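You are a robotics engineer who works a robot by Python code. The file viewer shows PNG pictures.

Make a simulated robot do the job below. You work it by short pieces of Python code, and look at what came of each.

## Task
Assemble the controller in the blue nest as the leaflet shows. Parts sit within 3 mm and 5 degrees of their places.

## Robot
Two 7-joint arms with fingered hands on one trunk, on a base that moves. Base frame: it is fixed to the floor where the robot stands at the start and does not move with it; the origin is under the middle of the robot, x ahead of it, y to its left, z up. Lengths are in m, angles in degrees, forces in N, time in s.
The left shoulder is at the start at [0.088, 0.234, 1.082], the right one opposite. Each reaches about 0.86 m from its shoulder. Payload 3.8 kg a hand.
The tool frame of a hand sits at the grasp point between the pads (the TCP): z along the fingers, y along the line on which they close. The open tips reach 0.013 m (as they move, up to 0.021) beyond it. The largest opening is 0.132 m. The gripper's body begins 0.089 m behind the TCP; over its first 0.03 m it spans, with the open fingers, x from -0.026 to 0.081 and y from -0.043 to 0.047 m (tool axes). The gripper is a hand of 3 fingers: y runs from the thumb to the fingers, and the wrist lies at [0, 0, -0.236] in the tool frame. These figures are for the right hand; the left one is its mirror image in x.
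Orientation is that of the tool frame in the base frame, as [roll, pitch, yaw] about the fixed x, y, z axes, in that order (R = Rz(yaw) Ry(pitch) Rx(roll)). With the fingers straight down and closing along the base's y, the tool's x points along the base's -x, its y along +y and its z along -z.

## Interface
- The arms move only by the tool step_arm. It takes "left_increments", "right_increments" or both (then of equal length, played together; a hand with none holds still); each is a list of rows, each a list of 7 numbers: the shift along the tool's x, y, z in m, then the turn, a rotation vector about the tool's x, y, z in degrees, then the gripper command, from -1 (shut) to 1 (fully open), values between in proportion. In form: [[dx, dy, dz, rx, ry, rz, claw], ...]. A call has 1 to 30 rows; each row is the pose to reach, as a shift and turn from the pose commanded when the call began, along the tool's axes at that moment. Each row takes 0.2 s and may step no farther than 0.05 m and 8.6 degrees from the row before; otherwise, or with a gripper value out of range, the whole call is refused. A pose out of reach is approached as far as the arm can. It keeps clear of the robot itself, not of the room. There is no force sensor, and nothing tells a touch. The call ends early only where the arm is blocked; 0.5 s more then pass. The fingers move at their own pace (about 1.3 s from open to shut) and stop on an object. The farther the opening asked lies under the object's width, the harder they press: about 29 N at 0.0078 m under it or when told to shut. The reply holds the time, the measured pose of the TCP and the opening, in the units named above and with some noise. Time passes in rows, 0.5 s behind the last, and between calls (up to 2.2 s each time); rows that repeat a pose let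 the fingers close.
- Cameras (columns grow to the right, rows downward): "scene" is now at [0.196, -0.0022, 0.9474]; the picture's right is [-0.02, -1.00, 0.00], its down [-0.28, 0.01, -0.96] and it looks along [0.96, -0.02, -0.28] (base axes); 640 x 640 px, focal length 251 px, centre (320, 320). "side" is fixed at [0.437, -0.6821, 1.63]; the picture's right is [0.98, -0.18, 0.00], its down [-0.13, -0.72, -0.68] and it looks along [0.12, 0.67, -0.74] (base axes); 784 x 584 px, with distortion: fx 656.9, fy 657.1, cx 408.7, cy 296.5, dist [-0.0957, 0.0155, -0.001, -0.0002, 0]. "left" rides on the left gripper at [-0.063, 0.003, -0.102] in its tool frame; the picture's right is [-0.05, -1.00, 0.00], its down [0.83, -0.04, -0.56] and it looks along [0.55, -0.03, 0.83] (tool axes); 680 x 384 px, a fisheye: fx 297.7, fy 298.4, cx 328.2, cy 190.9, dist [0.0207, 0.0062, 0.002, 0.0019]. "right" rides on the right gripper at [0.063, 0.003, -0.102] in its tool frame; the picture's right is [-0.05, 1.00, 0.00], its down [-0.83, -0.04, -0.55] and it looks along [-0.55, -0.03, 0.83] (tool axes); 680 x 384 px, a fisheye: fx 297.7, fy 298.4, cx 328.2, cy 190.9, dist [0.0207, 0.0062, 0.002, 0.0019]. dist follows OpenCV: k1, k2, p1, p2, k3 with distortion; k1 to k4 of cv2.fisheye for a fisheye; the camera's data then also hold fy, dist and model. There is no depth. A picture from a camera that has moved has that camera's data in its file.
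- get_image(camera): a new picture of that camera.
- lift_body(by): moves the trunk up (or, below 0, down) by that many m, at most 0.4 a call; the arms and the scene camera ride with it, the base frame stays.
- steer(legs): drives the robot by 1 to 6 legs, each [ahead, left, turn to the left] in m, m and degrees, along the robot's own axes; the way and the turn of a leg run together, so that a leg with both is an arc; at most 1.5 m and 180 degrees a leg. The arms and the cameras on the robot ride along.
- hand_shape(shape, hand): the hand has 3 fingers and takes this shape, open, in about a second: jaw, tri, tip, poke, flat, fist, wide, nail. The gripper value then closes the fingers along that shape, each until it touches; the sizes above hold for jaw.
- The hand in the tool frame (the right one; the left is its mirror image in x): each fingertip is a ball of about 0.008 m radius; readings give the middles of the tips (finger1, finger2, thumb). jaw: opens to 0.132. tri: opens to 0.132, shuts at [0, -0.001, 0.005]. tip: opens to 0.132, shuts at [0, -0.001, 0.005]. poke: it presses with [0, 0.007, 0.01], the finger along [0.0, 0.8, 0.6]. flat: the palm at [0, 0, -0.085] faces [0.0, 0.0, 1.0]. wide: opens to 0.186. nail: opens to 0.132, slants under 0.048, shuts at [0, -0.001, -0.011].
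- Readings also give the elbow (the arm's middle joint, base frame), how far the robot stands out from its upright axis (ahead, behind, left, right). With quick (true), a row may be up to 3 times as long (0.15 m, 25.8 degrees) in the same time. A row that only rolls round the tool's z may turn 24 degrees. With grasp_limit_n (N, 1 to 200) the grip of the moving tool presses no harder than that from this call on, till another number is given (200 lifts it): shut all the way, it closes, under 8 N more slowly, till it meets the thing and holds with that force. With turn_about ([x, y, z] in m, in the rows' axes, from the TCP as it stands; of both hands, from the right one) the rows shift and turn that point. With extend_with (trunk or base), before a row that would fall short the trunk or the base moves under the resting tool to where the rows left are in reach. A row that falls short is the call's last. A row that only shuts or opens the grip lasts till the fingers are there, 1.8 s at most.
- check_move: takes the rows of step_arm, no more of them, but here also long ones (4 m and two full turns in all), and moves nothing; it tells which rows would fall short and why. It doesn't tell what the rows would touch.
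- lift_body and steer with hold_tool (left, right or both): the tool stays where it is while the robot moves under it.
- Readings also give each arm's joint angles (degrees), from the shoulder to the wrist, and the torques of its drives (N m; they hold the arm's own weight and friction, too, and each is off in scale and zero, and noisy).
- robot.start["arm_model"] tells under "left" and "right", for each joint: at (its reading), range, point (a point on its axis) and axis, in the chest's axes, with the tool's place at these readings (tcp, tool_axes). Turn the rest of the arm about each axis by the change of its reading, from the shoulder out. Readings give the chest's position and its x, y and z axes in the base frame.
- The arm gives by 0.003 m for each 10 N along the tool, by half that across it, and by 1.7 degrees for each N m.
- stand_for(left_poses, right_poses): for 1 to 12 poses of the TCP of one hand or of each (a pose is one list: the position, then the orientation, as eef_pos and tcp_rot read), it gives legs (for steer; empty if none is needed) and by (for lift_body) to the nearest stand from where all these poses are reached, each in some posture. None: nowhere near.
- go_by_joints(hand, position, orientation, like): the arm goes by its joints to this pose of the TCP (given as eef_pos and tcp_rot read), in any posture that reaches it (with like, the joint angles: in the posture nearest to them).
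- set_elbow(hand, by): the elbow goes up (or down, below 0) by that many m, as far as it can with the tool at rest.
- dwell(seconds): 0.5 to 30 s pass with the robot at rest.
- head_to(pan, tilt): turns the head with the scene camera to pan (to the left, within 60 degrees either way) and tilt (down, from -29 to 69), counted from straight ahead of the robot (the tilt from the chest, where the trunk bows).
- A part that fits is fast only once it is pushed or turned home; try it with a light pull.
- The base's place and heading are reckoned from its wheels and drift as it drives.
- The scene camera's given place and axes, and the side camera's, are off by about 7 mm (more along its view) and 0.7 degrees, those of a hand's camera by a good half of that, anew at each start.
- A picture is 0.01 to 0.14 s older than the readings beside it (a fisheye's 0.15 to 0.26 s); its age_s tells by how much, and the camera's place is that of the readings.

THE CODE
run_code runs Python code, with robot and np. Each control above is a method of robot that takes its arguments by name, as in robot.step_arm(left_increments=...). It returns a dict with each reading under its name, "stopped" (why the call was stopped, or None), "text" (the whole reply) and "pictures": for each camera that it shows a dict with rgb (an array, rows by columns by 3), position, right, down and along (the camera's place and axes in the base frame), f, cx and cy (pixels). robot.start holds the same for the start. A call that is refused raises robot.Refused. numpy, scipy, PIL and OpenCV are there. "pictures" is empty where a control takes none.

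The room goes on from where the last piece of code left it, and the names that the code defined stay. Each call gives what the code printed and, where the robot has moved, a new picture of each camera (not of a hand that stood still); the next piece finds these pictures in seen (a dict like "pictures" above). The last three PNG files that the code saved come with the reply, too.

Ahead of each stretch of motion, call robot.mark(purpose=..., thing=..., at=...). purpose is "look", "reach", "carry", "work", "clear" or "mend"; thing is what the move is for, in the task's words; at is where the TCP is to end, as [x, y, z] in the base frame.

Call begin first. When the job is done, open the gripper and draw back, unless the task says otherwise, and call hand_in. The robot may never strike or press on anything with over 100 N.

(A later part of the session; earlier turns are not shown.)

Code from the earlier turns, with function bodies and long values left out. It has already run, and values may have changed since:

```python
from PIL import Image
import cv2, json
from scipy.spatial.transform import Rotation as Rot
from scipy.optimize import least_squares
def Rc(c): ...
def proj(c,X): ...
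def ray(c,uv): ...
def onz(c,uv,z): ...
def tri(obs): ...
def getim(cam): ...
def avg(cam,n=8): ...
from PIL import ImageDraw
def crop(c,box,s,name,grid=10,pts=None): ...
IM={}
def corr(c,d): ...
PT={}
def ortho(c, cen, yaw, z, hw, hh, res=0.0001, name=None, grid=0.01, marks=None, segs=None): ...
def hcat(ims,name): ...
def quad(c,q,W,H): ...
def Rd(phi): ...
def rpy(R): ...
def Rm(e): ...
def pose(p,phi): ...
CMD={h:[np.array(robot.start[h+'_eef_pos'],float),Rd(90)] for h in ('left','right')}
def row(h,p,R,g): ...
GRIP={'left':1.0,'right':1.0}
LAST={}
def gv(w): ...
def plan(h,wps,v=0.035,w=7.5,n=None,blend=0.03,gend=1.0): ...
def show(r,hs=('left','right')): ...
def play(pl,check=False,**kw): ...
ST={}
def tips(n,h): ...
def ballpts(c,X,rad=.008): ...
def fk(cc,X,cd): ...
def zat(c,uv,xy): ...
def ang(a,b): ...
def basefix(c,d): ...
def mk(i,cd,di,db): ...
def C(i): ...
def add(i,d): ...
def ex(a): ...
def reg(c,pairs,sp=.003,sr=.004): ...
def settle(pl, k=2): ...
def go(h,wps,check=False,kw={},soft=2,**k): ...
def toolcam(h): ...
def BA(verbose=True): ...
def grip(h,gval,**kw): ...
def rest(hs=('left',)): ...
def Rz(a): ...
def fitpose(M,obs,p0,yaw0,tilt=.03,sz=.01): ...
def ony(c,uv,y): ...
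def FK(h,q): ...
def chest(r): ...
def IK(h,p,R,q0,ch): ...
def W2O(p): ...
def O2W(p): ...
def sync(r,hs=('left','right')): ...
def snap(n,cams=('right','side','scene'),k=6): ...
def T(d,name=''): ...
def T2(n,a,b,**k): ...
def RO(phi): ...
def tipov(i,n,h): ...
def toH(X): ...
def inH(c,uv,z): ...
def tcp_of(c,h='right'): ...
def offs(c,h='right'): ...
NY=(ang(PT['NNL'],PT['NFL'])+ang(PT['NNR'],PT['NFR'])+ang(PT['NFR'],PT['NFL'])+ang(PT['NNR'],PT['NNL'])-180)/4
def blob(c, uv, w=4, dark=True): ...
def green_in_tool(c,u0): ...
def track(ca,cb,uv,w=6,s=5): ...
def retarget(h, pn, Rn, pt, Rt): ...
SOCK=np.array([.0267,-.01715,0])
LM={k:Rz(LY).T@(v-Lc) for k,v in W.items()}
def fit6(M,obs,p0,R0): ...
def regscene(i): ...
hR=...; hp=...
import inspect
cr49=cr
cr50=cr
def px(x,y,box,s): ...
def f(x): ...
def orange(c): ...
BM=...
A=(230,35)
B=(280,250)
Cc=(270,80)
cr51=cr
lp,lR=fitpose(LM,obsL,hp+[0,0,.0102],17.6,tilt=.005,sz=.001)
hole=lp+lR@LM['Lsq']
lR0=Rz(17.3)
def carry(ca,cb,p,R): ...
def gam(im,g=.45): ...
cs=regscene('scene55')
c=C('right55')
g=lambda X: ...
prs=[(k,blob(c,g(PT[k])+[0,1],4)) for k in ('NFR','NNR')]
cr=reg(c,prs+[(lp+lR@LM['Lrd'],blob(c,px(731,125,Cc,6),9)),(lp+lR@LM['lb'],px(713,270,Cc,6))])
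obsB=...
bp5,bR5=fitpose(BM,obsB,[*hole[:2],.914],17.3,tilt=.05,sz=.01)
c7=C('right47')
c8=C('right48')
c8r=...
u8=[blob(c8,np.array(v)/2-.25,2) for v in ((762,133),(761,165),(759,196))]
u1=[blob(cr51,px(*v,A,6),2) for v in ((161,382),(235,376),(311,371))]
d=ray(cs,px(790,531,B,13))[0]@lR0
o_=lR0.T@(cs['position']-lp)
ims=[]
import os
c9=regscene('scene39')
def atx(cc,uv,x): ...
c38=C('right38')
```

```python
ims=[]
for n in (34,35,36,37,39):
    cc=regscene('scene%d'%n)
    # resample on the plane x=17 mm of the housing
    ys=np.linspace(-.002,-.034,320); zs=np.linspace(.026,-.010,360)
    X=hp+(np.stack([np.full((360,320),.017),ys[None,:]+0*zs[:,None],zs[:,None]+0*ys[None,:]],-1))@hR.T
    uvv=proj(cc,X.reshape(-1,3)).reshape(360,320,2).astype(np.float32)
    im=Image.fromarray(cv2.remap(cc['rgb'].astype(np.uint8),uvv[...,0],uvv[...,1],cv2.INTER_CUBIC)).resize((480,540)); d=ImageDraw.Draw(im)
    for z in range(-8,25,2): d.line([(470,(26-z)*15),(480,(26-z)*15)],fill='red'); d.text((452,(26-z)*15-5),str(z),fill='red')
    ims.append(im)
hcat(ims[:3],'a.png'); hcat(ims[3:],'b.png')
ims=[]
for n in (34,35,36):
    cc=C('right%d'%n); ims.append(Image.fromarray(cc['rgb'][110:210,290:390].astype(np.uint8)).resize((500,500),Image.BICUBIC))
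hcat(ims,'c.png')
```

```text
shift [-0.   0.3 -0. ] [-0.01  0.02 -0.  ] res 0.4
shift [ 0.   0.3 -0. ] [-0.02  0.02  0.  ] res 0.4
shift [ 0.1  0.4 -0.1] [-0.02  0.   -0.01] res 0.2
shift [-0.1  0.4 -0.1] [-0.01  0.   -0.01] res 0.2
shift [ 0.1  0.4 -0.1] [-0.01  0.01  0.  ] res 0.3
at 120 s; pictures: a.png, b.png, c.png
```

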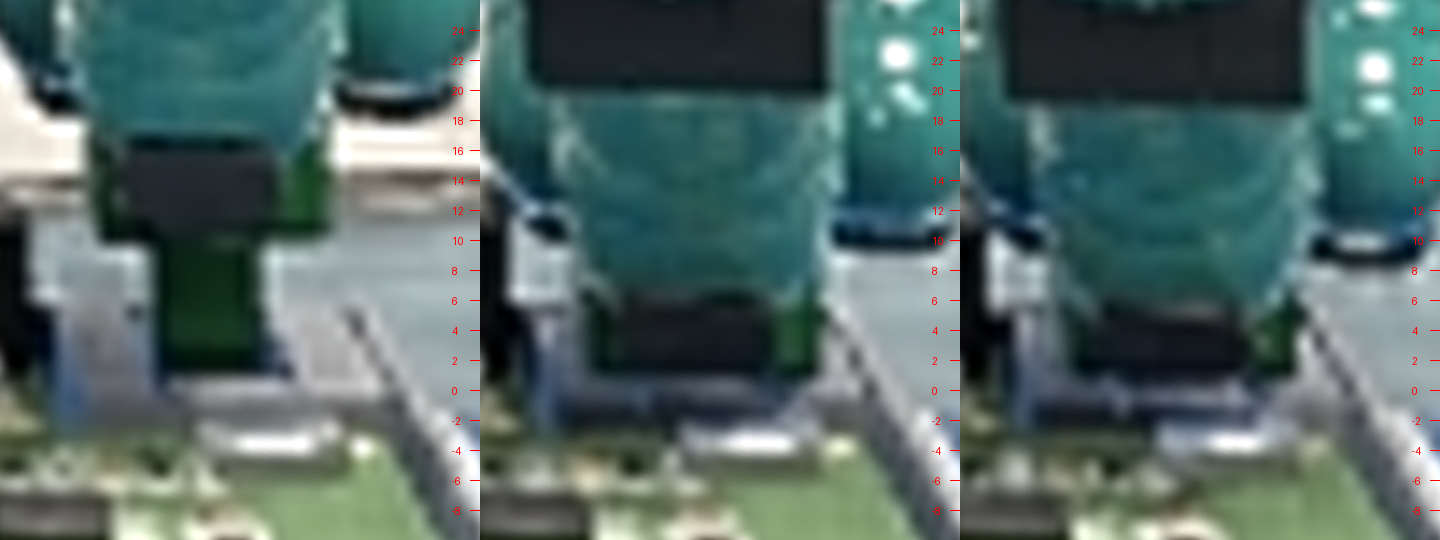

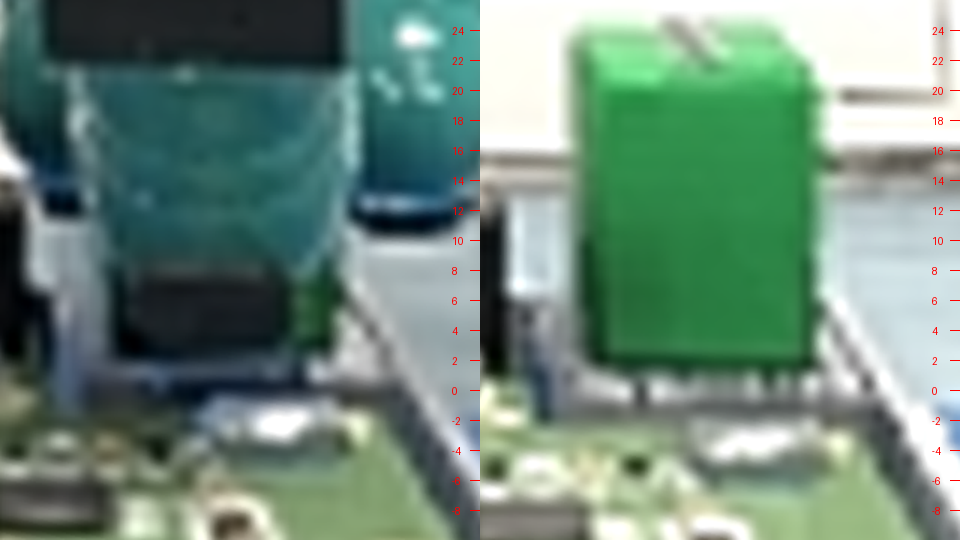

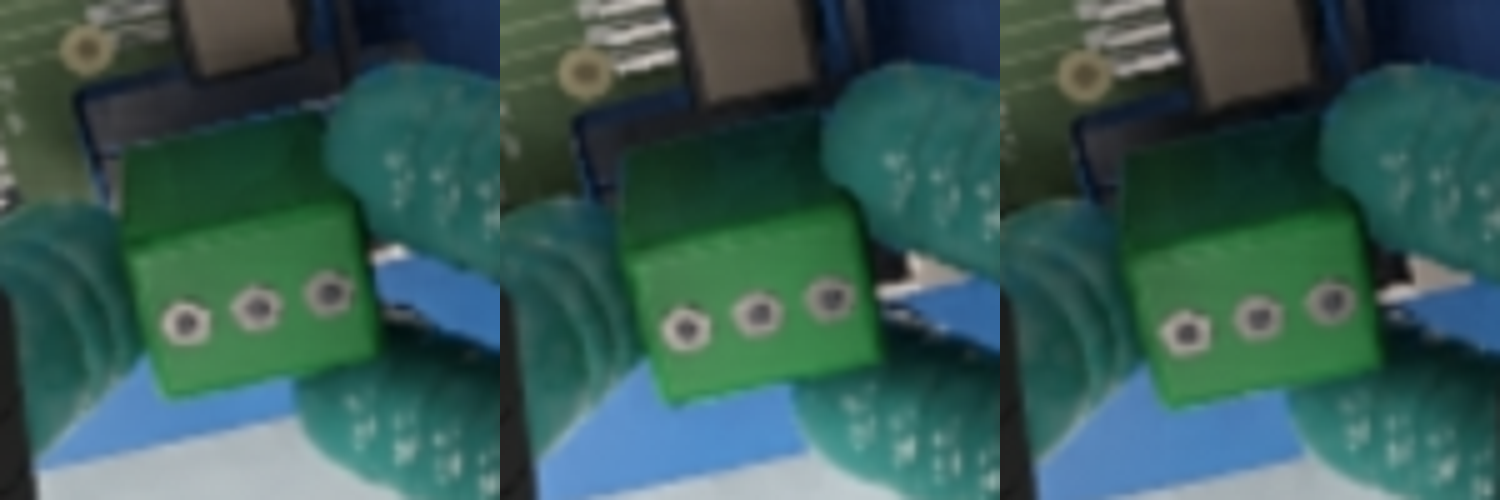

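```python
p,R=CMD['right']; p=p.copy(); pB=p.copy()
robot.mark(purpose='work',thing='blue block',at=[p[0],p[1],.9148])
rows=[(np.r_[p[:2],z],R,-1) for z in (p[2]-.0012,p[2]-.0015,.9085,.912,.9142,.9148)]
r=play({'right':rows})
snap(56)
crop(C('scene55'),(260,265,390,375),6,'a.png');crop(C('scene56'),(260,265,390,375),6,'b.png')
c=C('right56'); crop(c,(220,30,440,220),4,'c.png',grid=10)
```

```text
t 122.0 stopped None
right [0.5048, -0.0249, 0.9144] [177.6, 0.0, -71.9] err mm [ 0.2 -0.4 -0.4] deg [-0.  -0.1 -0.1] gap 0.0124
  tips [[0.0124, 0.0132, 0.0047], [-0.0122, 0.0127, 0.0051], [-0.0002, -0.013, 0.003]] 
  q [124.7, 43.8, -75.8, 108.2, -75.0, 89.0, 90.9] tau [15.81, 4.83, 6.8, -1.61, 0.07, 0.06, 0.0] elbow [0.5862, -0.3147, 1.1494]
  chest [0.158, -0.1378, 1.0691] base [0.1136, -0.1526, 16.9]
at 122 s; pictures: scene, right, side, a.png, b.png, c.png
```

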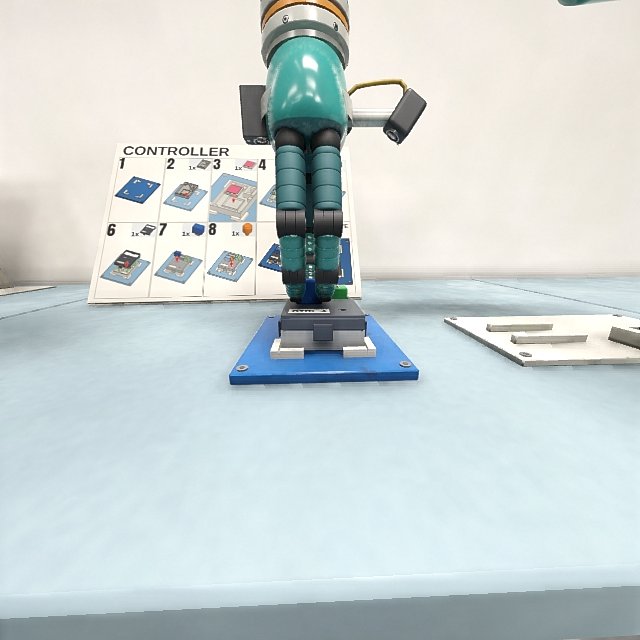

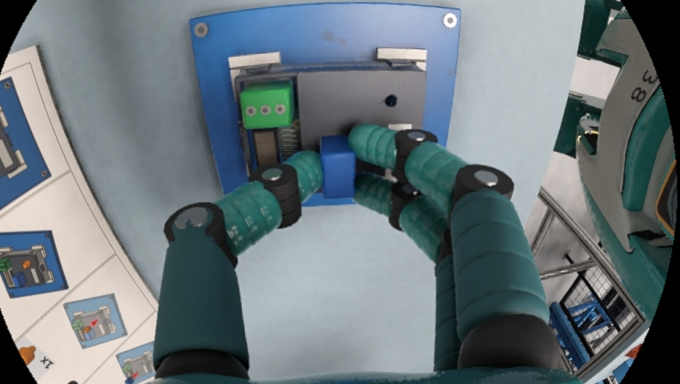

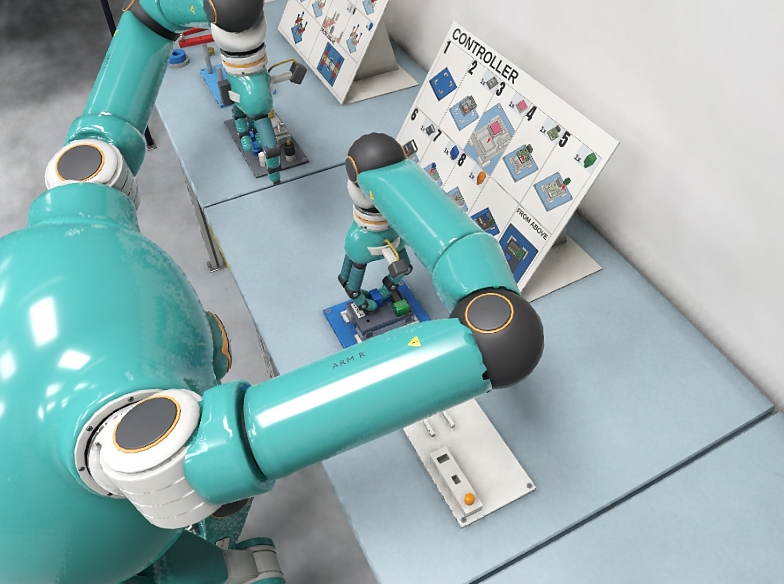

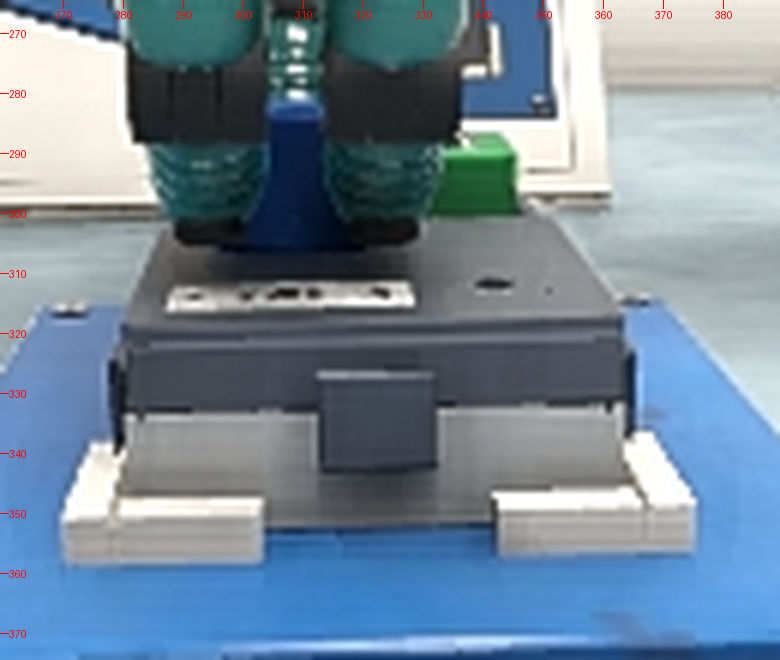

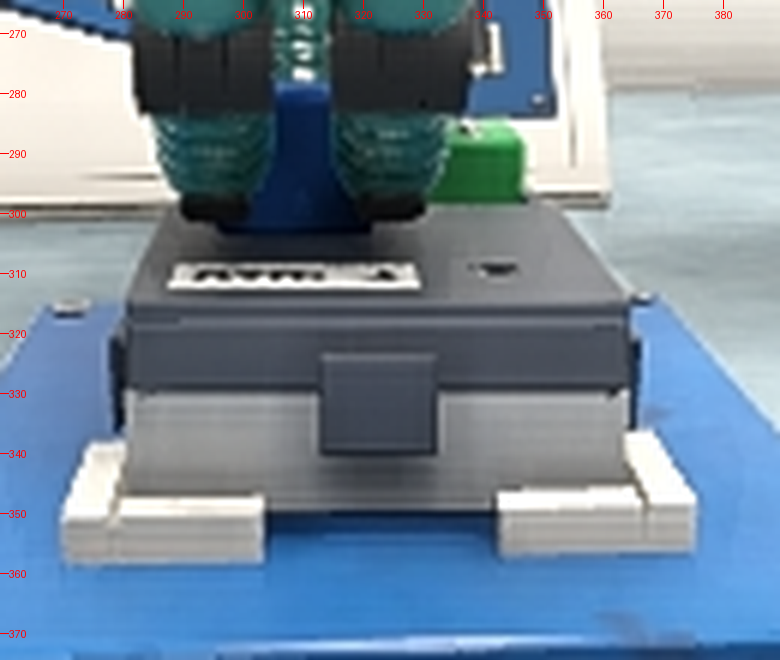

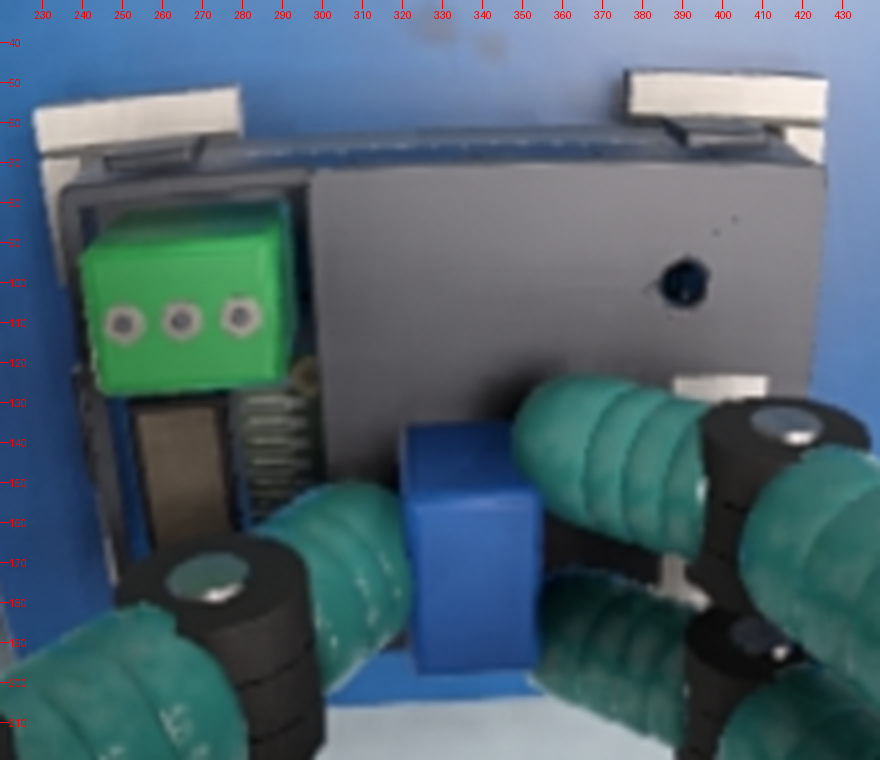

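```python
K0=np.array([.5713,-.3503,.885]); tiles=[]
for k in IM:
    if not (k.startswith('right') or k.startswith('scene')): continue
    n=int(''.join(ch for ch in k if ch.isdigit()))
    if n<11: continue
    cc=C(k); d=K0-cc['position']; 
    if d@cc['along']<=0.02: continue
    u=proj(cc,K0)[0]; Hh,Ww=cc['rgb'].shape[:2]
    if not(10<u[0]<Ww-10 and 10<u[1]<Hh-10): continue
    P=cc['rgb'][int(u[1])-6:int(u[1])+7,int(u[0])-6:int(u[0])+7].astype(float)
    if ((P[...,0]-P[...,2])>70).sum()<8: continue
    print(k,np.round(u),'dist',round(np.linalg.norm(d),3),'elev',round(np.degrees(np.arcsin(-d[2]/np.linalg.norm(d)))),'az',round(np.degrees(np.arctan2(d[1],d[0]))))
    # virtual upright view
    f=d/np.linalg.norm(d); rt=np.cross(f,[0,0,1]); rt/=np.linalg.norm(rt); up=np.cross(rt,f)
    s=np.linspace(-.015,.015,300); X=K0+s[None,:,None]*rt-s[:,None,None]*up
    uvv=proj(cc,X.reshape(-1,3)).reshape(300,300,2).astype(np.float32)
    im=Image.fromarray(cv2.remap(cc['rgb'].astype(np.uint8),uvv[...,0],uvv[...,1],cv2.INTER_CUBIC)); ImageDraw.Draw(im).text((3,3),k,fill='red'); tiles.append(im)
W=Image.new('RGB',(1500,300*((len(tiles)+4)//5)))
for i,im in enumerate(tiles): W.paste(im,(300*(i%5),300*(i//5)))
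W.save('a.png')
```

```text
right11 [262. 119.] dist 0.437 elev 67 az -20
right12 [420.  93.] dist 0.181 elev 67 az 169
right13 [371. 240.] dist 0.167 elev 46 az -141
right14 [378. 283.] dist 0.146 elev 38 az -142
right15 [379. 285.] dist 0.146 elev 37 az -141
right16 [375. 252.] dist 0.16 elev 44 az -141
right20 [284. 292.] dist 0.264 elev 37 az -86
right21 [274. 334.] dist 0.242 elev 28 az -87
right22 [274. 338.] dist 0.241 elev 28 az -87
right23 [276. 318.] dist 0.249 elev 31 az -87
right28 [334. 237.] dist 0.19 elev 48 az -74
right29 [338. 259.] dist 0.174 elev 43 az -73
right30 [337. 230.] dist 0.193 elev 49 az -73
right31 [337. 230.] dist 0.193 elev 49 az -73
right32 [337. 231.] dist 0.193 elev 49 az -73
right49 [335.  74.] dist 0.154 elev 79 az 111
right50 [334.  89.] dist 0.123 elev 76 az 109
at 122 s; pictures: a.png
```

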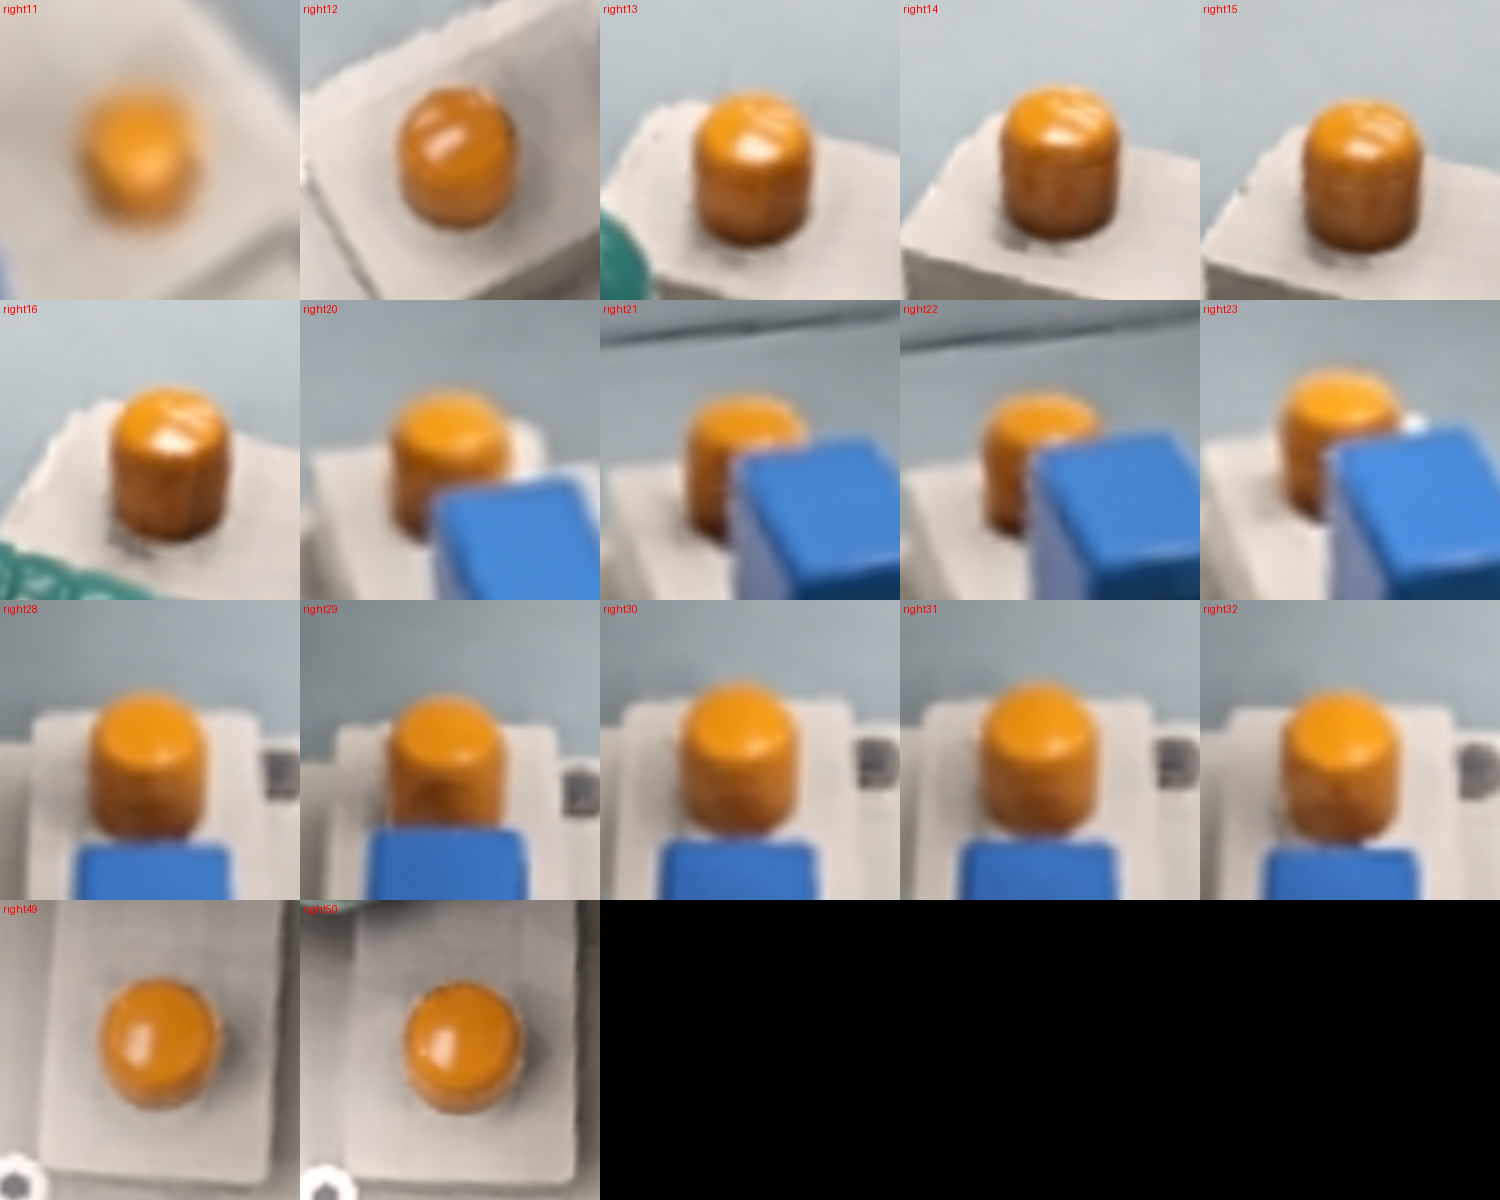

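```python
ims=[]
for k,box in (('scene47',(255,295,295,335)),('scene47',(350,295,390,335)),('scene48',(305,280,345,320))):
    cc=C(k); im=gam(Image.fromarray(cc['rgb'][box[1]:box[3],box[0]:box[2]].astype(np.uint8)).resize((480,480),Image.LANCZOS),.6); ims.append(im)
hcat(ims,'a.png')
ims=[]
for k,box in (('right50',(275,135,335,195)),('right50',(340,155,400,215)),('right49',(250,135,310,195))):
    cc=C(k); im=gam(Image.fromarray(cc['rgb'][box[1]:box[3],box[0]:box[2]].astype(np.uint8)).resize((480,480),Image.LANCZOS),.6); ims.append(im)
hcat(ims,'b.png')
for n in sorted(ST):
    r_=ST[n]
    if 'scene%d'%n in IM: print(n,r_['right_finger_gap'],np.round(r_['right_tcp_rot']),r_['right_eef_pos'],r_['left_finger_gap'])
```

```text
0 0.132 [-180.    0.  180.] [0.2991, -0.2215, 1.1802] 0.132
1 0.132 [-180.    0.  180.] [0.2991, -0.2215, 1.1803] 0.0863
2 0.132 [-180.    0.  180.] [0.2991, -0.2215, 1.1803] 0.0775
3 0.132 [-180.    0.  180.] [0.2991, -0.2215, 1.1802] 0.0549
4 0.132 [-180.    0.  180.] [0.2989, -0.2213, 1.1803] 0.0001
7 0.132 [-180.    0.  180.] [0.2991, -0.2215, 1.1802] 0.0551
8 0.132 [-180.    0.  180.] [0.2991, -0.2216, 1.1802] 0.0551
9 0.132 [-180.    0.  180.] [0.2991, -0.2215, 1.1802] 0.0551
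10 0.132 [-180.    0.  180.] [0.299, -0.2215, 1.1803] 0.0551
11 0.132 [-180.    0. -163.] [0.4655, -0.2724, 1.1811] 0.0774
12 0.132 [180.   0. -60.] [0.6048, -0.3086, 0.9453] 0.0774
13 0.0386 [180.   0.  30.] [0.6049, -0.3083, 0.8977] 0.0774
14 0.0385 [180.   0.  30.] [0.6051, -0.3088, 0.8672] 0.0774
16 0.0177 [180.   0.  30.] [0.6067, -0.3079, 0.8898] 0.0774
17 0.0175 [-180.    0.   17.] [0.4969, -0.0395, 0.8913] 0.0774
18 0.0174 [-180.    0.   17.] [0.4983, -0.0379, 0.8795] 0.0774
19 0.0297 [-180.    0.   16.] [0.4987, -0.0376, 0.8799] 0.0774
20 0.1266 [180.  -0. 107.] [0.5743, -0.1962, 0.936] 0.0774
21 0.0255 [180.  -0. 107.] [0.5763, -0.196, 0.8927] 0.0774
22 0.0133 [180.  -0. 107.] [0.5775, -0.1961, 0.8893] 0.0774
23 0.013 [180.  -0. 107.] [0.5783, -0.1961, 0.9076] 0.0774
24 0.013 [180.  -0. 107.] [0.5361, -0.0165, 0.9024] 0.0774
25 0.013 [-180.   -0.  106.] [0.5366, -0.0154, 0.8993] 0.0774
26 0.013 [180.  -0. 106.] [0.5346, -0.0132, 0.8947] 0.0774
27 0.0236 [-180.   -0.  106.] [0.5347, -0.0137, 0.8959] 0.0774
28 0.0339 [180.   0. 107.] [0.5524, -0.2862, 0.917] 0.0774
30 0.0129 [180.   0. 107.] [0.5517, -0.2875, 0.9218] 0.0774
33 0.0124 [-180.    0.   96.] [0.5336, -0.044, 0.9194] 0.0774
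34 0.0124 [177.   0.  97.] [0.5367, -0.0432, 0.913] 0.0774
35 0.0127 [177.   0.  97.] [0.5351, -0.0436, 0.9031] 0.0774
36 0.0139 [177.   0.  97.] [0.5363, -0.0436, 0.9013] 0.0774
37 0.0138 [177.   0.  97.] [0.5371, -0.044, 0.9037] 0.0774
38 0.0351 [177.   0.  97.] [0.5371, -0.043, 0.9024] 0.0774
39 0.081 [180.   0. -67.] [0.7934, -0.1704, 0.9134] 0.0774
40 0.0751 [180.   0. -67.] [0.7939, -0.1666, 0.8758] 0.0774
43 0.0557 [-180.   -0.   17.] [0.5045, -0.0348, 0.9023] 0.0774
44 0.0556 [-180.   -0.   18.] [0.504, -0.0343, 0.8917] 0.0774
45 0.0556 [-180.   -0.   18.] [0.504, -0.0343, 0.8917] 0.0774
46 0.0556 [180.  -0.  18.] [0.5032, -0.0337, 0.8914] 0.0774
47 0.0557 [-180.    0.   18.] [0.5038, -0.035, 0.8929] 0.0774
48 0.0001 [-180.   -0.   18.] [0.4979, -0.0365, 0.9067] 0.0774
49 0.0341 [-180.   -0.  -72.] [0.5599, -0.3179, 0.9279] 0.0774
50 0.0116 [-180.   -0.  -73.] [0.5611, -0.3192, 0.897] 0.0774
51 0.0116 [180.   0. -73.] [0.5018, -0.0234, 0.9298] 0.0774
52 0.0116 [178.   0. -72.] [0.5037, -0.0241, 0.9227] 0.0774
53 0.0121 [178.   0. -72.] [0.5041, -0.0245, 0.9176] 0.0774
54 0.0129 [178.   0. -72.] [0.5042, -0.0241, 0.9121] 0.0774
55 0.0129 [178.   0. -72.] [0.5044, -0.0252, 0.9114] 0.0774
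56 0.0124 [178.   0. -72.] [0.5048, -0.0249, 0.9144] 0.0774
at 122 s; pictures: a.png, b.png
```

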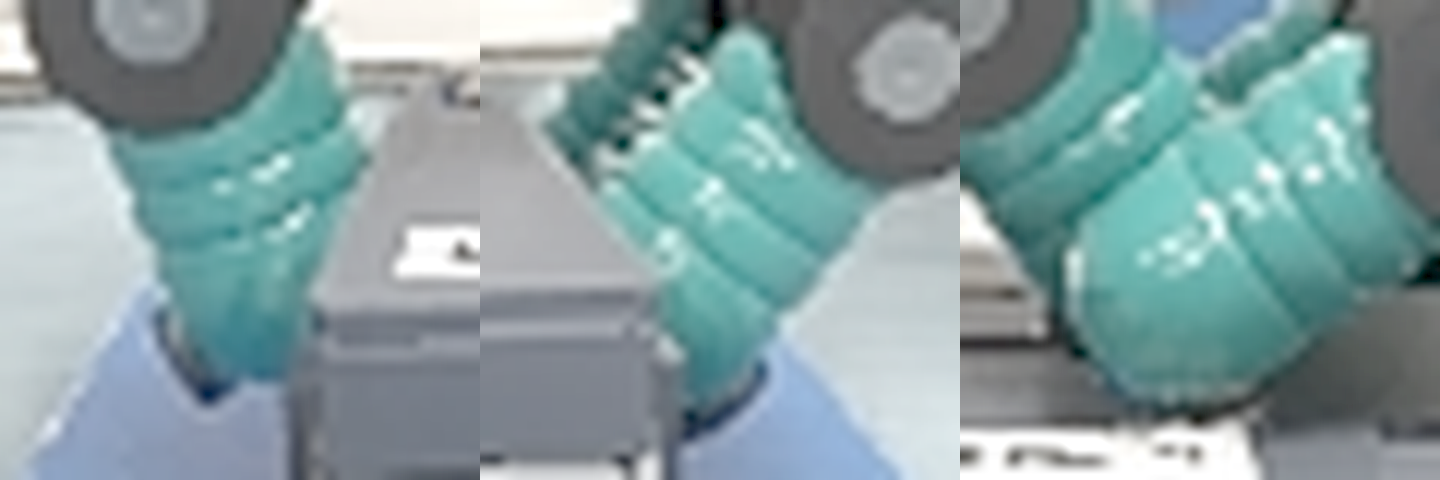

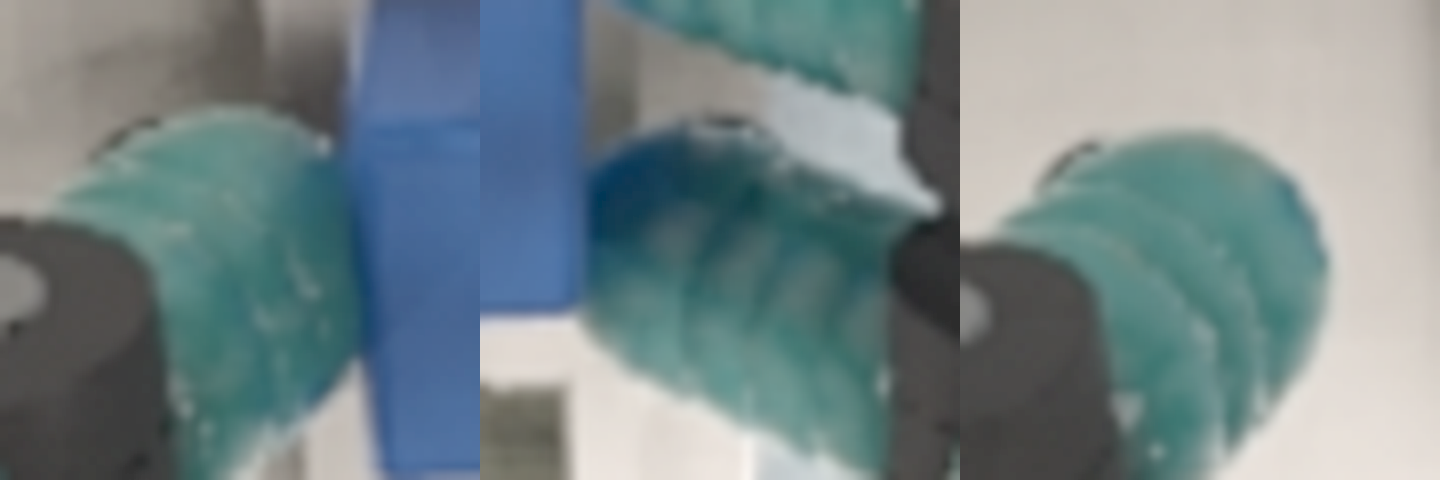

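```python
def toolview(n,xp,name=None):
    cc=regscene('scene%d'%n); r_=ST[n]; Rt=Rot.from_euler('xyz',r_['right_tcp_rot'],degrees=True).as_matrix(); pt=np.array(r_['right_eef_pos'])+[.001,-.0015,-.0005]
    ys=np.linspace(-.035,.035,700); zs=np.linspace(-.02,.025,450)
    X=pt+np.stack([np.full((450,700),xp),ys[None,:]+0*zs[:,None],zs[:,None]+0*ys[None,:]],-1)@Rt.T
    uvv=proj(cc,X.reshape(-1,3)).reshape(450,700,2).astype(np.float32)
    im=gam(Image.fromarray(cv2.remap(cc['rgb'].astype(np.uint8),uvv[...,0],uvv[...,1],cv2.INTER_CUBIC)),.7); d=ImageDraw.Draw(im)
    for t in r_['right_fingertips']:
        if abs(t[0]-xp)<.004:
            x=(t[1]+.035)*1e4;y=(t[2]+.02)*1e4; d.ellipse([x-70,y-70,x+70,y+70],outline='red'); d.line([x-5,y,x+5,y],fill='red');d.line([x,y-5,x,y+5],fill='red')
    for z in range(-15,25,5): d.text((2,(z+20)*10-5),str(z),fill='red')
    for y in range(-30,35,5): d.text(((y+35)*10-5,435),str(y),fill='red')
    print(r_['right_fingertips']); return im
hcat([toolview(17,0),toolview(17,-.012)],'a.png')
hcat([toolview(43,0),toolview(43,-.012)],'b.png')
```

```text
shift [-0.   0.3 -0. ] [-0.01  0.03  0.  ] res 0.4
[[0.0114, 0.0155, -0.0114], [-0.0126, 0.0159, -0.0112], [-0.0004, -0.0211, -0.0122]]
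shift [-0.   0.3 -0. ] [-0.01  0.03  0.  ] res 0.4
[[0.0114, 0.0155, -0.0114], [-0.0126, 0.0159, -0.0112], [-0.0004, -0.0211, -0.0122]]
shift [-0.1  0.3 -0. ] [-0.   -0.02 -0.01] res 0.1
[[0.0124, 0.0365, 0.0039], [-0.0117, 0.0367, 0.0056], [-0.0007, -0.037, 0.0037]]
shift [-0.1  0.3 -0. ] [-0.   -0.02 -0.01] res 0.1
[[0.0124, 0.0365, 0.0039], [-0.0117, 0.0367, 0.0056], [-0.0007, -0.037, 0.0037]]
at 122 s; pictures: a.png, b.png
```

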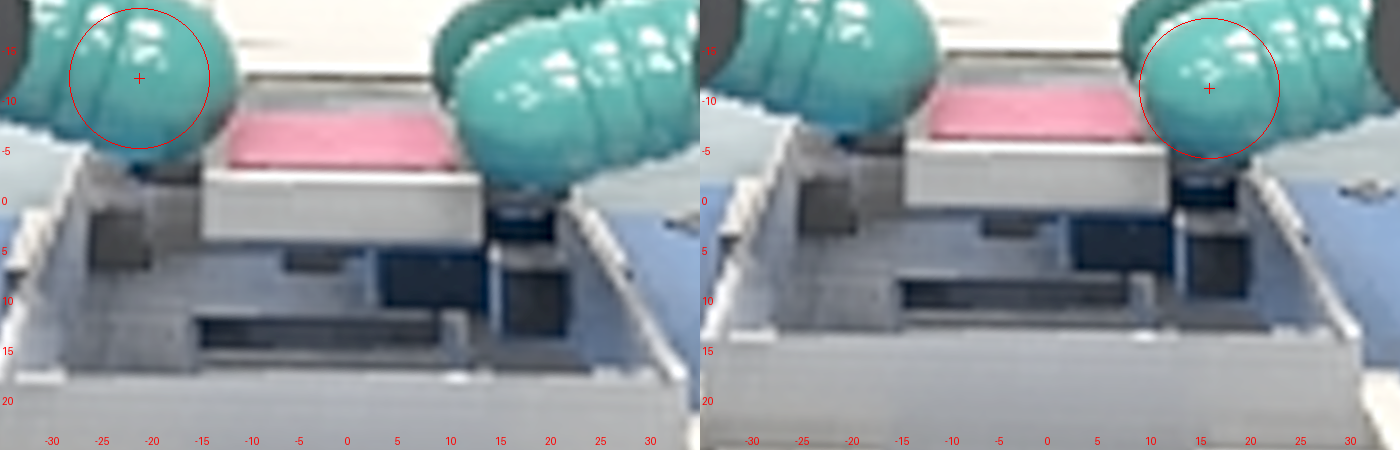

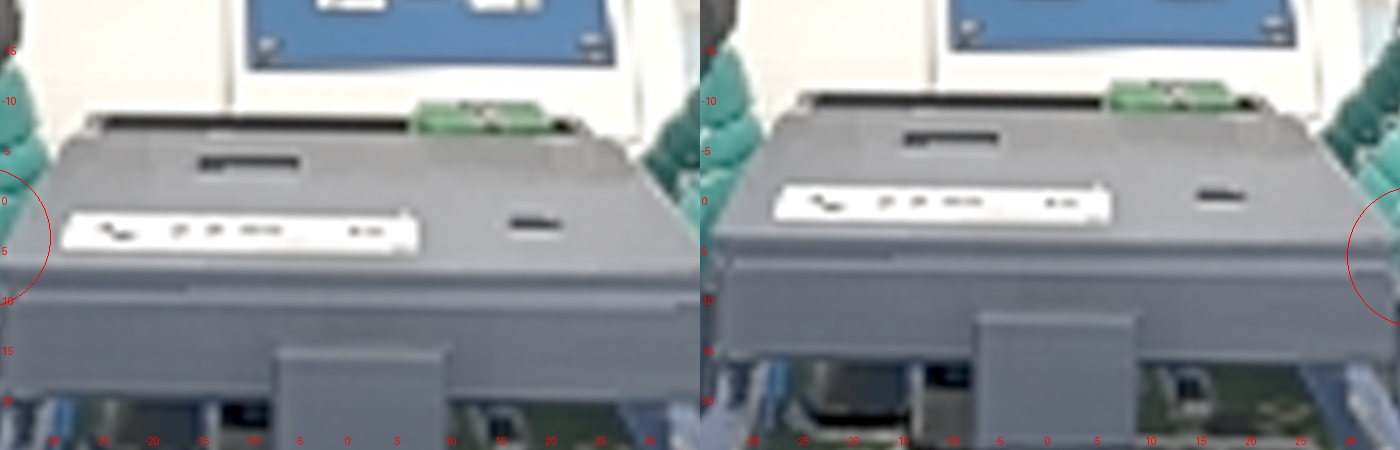

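```python
# knob centre from the two silhouettes
def sil(cc,x):
    a=np.linspace(0,2*np.pi,180); cx,cy,r=x; pts=[]
    for z,rr in ((0.0003,r),(.0093,r),(.0103,r-.0004),(.011,r-.0013)):
        pts.append(np.c_[cx+rr*np.cos(a),cy+rr*np.sin(a),np.full(180,.8796+z)])
    u=proj(cc,np.vstack(pts)); return np.array([u[:,0].min(),u[:,0].max(),u[:,1].min(),u[:,1].max()])
s=least_squares(lambda x:np.r_[sil(cr49,x)-[320.7,345.4,63.0,88.8],sil(cr50,x)-[316.5,346.3,73.8,106.4]],[.571,-.35,.0059],x_scale=.001); print(s.x,np.round(s.fun,1))
Kc=np.r_[s.x[:2],.8796]
Rk=Rd(187.0)@Rot.from_euler('x',-3,degrees=True).as_matrix(); MID=np.array([.0062,-.0004,.0043])
oT=np.array([.0018,-.002,.0007])
tgK=Kc+[0,0,.0096]-Rk@MID-oT; print(tgK)
p,R=CMD['right']; p=p.copy()
robot.mark(purpose='clear',thing='blue block',at=[p[0],p[1],.935])
g1=gv(.022)
rows=[(np.r_[p[:2],.9132],R,-1),(np.r_[p[:2],.9122],R,-1),(np.r_[p[:2],.9122],R,g1),(np.r_[p[:2],.9135],R,g1),(np.r_[p[:2],.920],R,g1),(np.r_[p[:2],.932],R,g1)]
hov=tgK+[0,0,.018]
sv=CMD['right'],GRIP['right']; CMD['right']=[rows[-1][0],R]; GRIP['right']=g1
pl2=plan('right',[(np.r_[p[:2]*.9+hov[:2]*.1,.952],R,g1),(np.r_[p[:2]*.1+hov[:2]*.9,.945],Rk,g1),(hov,Rk,g1)],v=.04,blend=.02)
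CMD['right'],GRIP['right']=sv
pl2=settle(pl2,3); print(len(pl2)); print(np.round([q[0] for q in pl2],3))
play({'right':rows+pl2},check=True)
```

```text
[ 0.5714 -0.3502  0.0059] [ 0.7  0.1 -0.3 -0.1 -0.4 -0.3  0.   0.3]
[ 0.5686 -0.342   0.8928]
14
[[ 0.507 -0.035  0.938]
 [ 0.512 -0.064  0.95 ]
 [ 0.52  -0.099  0.951]
 [ 0.527 -0.134  0.95 ]
 [ 0.534 -0.17   0.949]
 [ 0.541 -0.205  0.948]
 [ 0.548 -0.241  0.947]
 [ 0.555 -0.277  0.946]
 [ 0.562 -0.31   0.94 ]
 [ 0.567 -0.334  0.92 ]
 [ 0.568 -0.339  0.914]
 [ 0.568 -0.341  0.912]
 [ 0.569 -0.342  0.911]
 [ 0.569 -0.342  0.911]]
every row is in reach
right fingertips at the last pose, as now bent (base frame): [[0.557, -0.356, 0.906], [0.554, -0.332, 0.906], [0.581, -0.341, 0.907]]
at 122 s; pictures: scene, side
```

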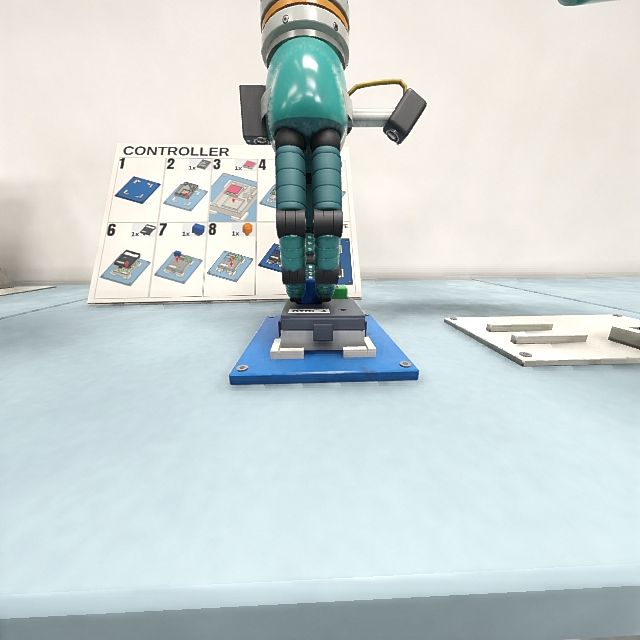

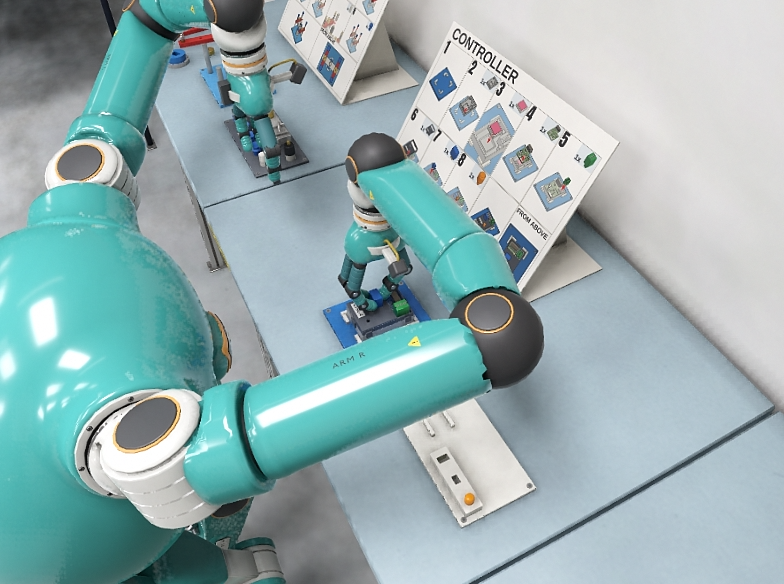

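```python
rows[-1]=(np.r_[p[:2],.930],R,g1); rows.append((np.r_[p[:2],.935],R,g1))
r=play({'right':rows})
robot.mark(purpose='reach',thing='orange knob',at=list(tgK))
r=go('right',[(np.r_[p[:2]*.9+hov[:2]*.1,.948],R,g1),(np.r_[p[:2]*.1+hov[:2]*.9,.942],Rk,g1),(hov,Rk,g1)],v=.04,blend=.02,soft=3)
snap(57)
Image.fromarray(C('right57')['rgb']).resize((1360,768),Image.BICUBIC).save('c.png')
crop(C('scene57'),(260,255,390,375),6,'b.png')
```

```text
t 124.4 stopped None
right [0.5046, -0.0257, 0.9349] [177.6, 0.0, -71.9] err mm [ 0.  -1.2 -0.1] deg [-0.  -0.1 -0.1] gap 0.0208
  tips [[0.0125, 0.0193, 0.0054], [-0.012, 0.0189, 0.0046], [0.0001, -0.0202, 0.0048]] 
  q [126.4, 44.1, -74.4, 107.4, -72.9, 90.7, 90.6] tau [15.76, 4.76, 6.3, -1.66, 0.07, 0.03, 0.04] elbow [0.5817, -0.3143, 1.1581]
  chest [0.1579, -0.1378, 1.0691] base [0.1136, -0.1526, 16.9]
t 127.5 stopped None
right [0.5676, -0.3424, 0.9112] [176.9, 0.0, -83.0] err mm [-1.  -0.4  0.4] deg [-0.   0.1  0. ] gap 0.0208
  tips [[0.0125, 0.0193, 0.0054], [-0.012, 0.0189, 0.0046], [0.0001, -0.0202, 0.0048]] 
  q [104.2, 103.2, -69.1, 129.1, -72.2, 87.3, 61.2] tau [8.0, 4.09, 5.64, -1.76, 0.05, 0.05, 0.05] elbow [0.4454, -0.6076, 1.1625]
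  chest [0.156, -0.1368, 1.0752] base [0.1136, -0.1526, 16.9]
at 127 s; pictures: scene, right, side, c.png, b.png
```

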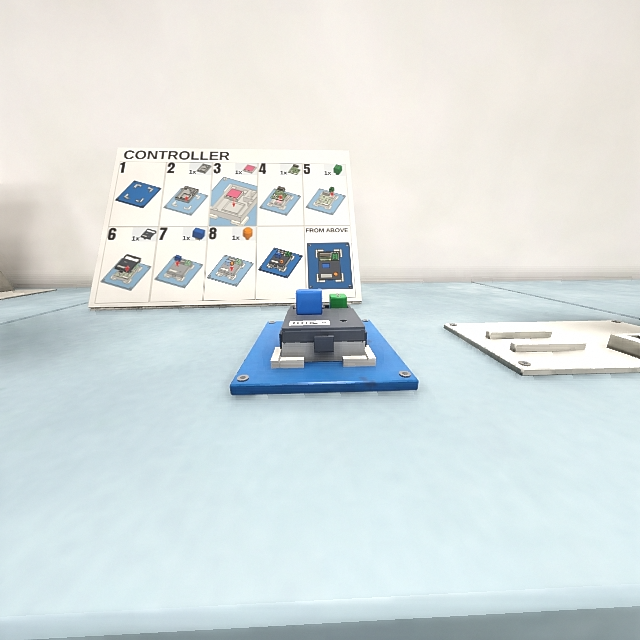

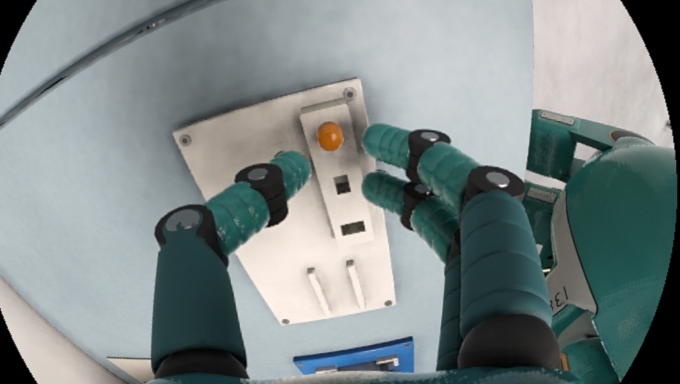

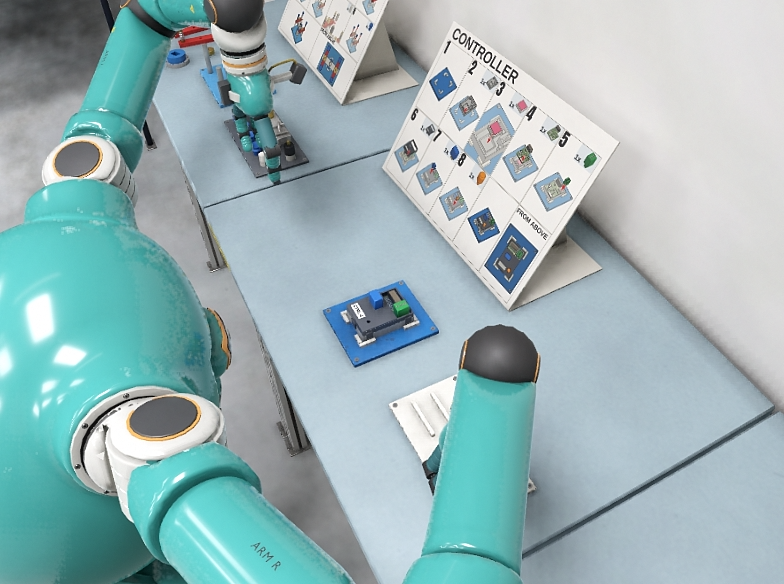

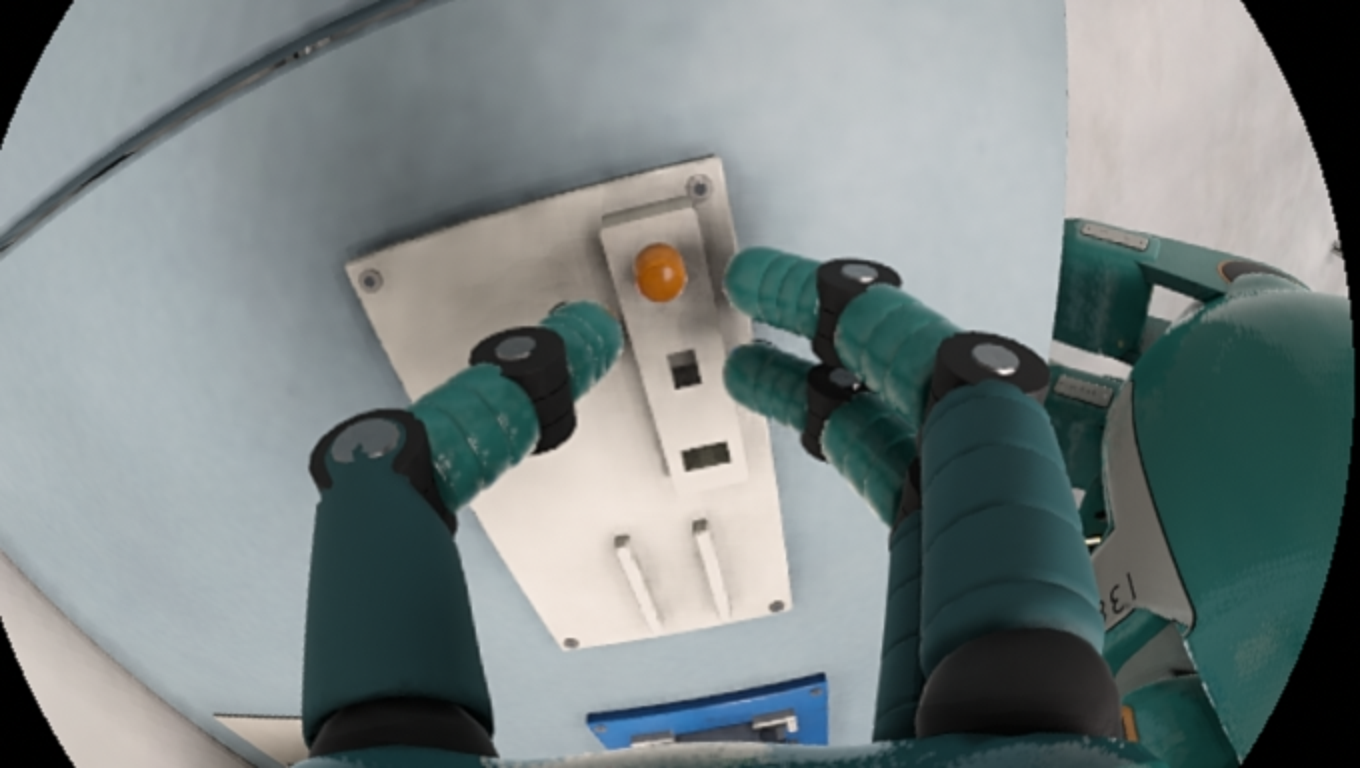

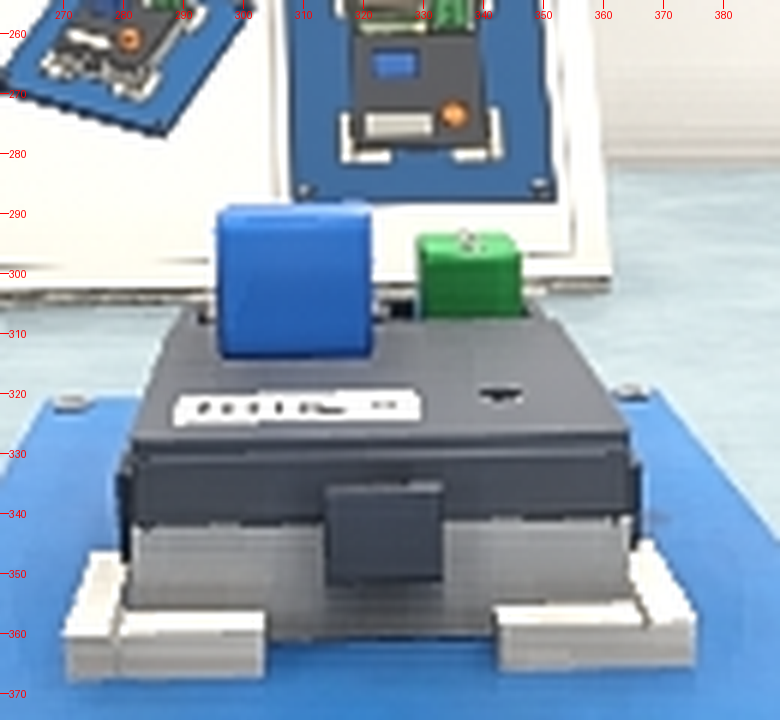

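```python
c=C('right57')
uv={k:blob(c,np.array(v)/2-.25,3) for k,v in dict(TFR=(370,280),TNR=(699,187),TFL=(571,643),TNL=(776,606)).items()}
cr=reg(c,list(uv.items())); o,rv=offs(cr); cr57=cr
def ext(cc,box,th=60):
    m=orange(cc)[box[1]:box[3],box[0]:box[2]]; m=cv2.resize(m,None,fx=10,fy=10,interpolation=cv2.INTER_CUBIC)>th
    ys,xs=np.nonzero(m); return np.array([box[0]+(xs.min())/10-.5,box[0]+(xs.max()+1)/10-.5,box[1]+ys.min()/10-.5,box[1]+(ys.max()+1)/10-.5])
e=ext(cr,(310,115,350,158)); print(e,sil(cr,s.x))
s2=least_squares(lambda x:sil(cr,x)-e,s.x,x_scale=.001); print(s2.x,s2.fun)
tp,tR=tcp_of(cr,'right')
tips=np.array(LAST['r']['right_fingertips']); 
crop(cr,(270,90,410,230),6,'a.png',grid=10,pts=list(proj(cr,tp+tips@tR.T))+list(proj(cr,[np.r_[s2.x[:2],.8906],np.r_[s2.x[:2],.8796]])))
ortho(cr,Kc,NY,.8796,.035,.025,res=.00007,name='b.png',grid=.005)
```

```text
shift [-0.1 -1.3 -0.1] [-0.06 -0.04 -0.1 ] res 0.4
true tcp [ 0.5703 -0.3449  0.9102] minus cmd mm [ 1.7 -2.9 -0.6] deg [0.03 0.1  0.12]
[317.3 342.6 121.8 150.8] [317.0937 342.6538 122.1167 152.0135]
[ 0.5713 -0.3506  0.0058] [ 0.1616 -0.1534 -0.1729  0.1682]
at 127 s; pictures: a.png, b.png
```

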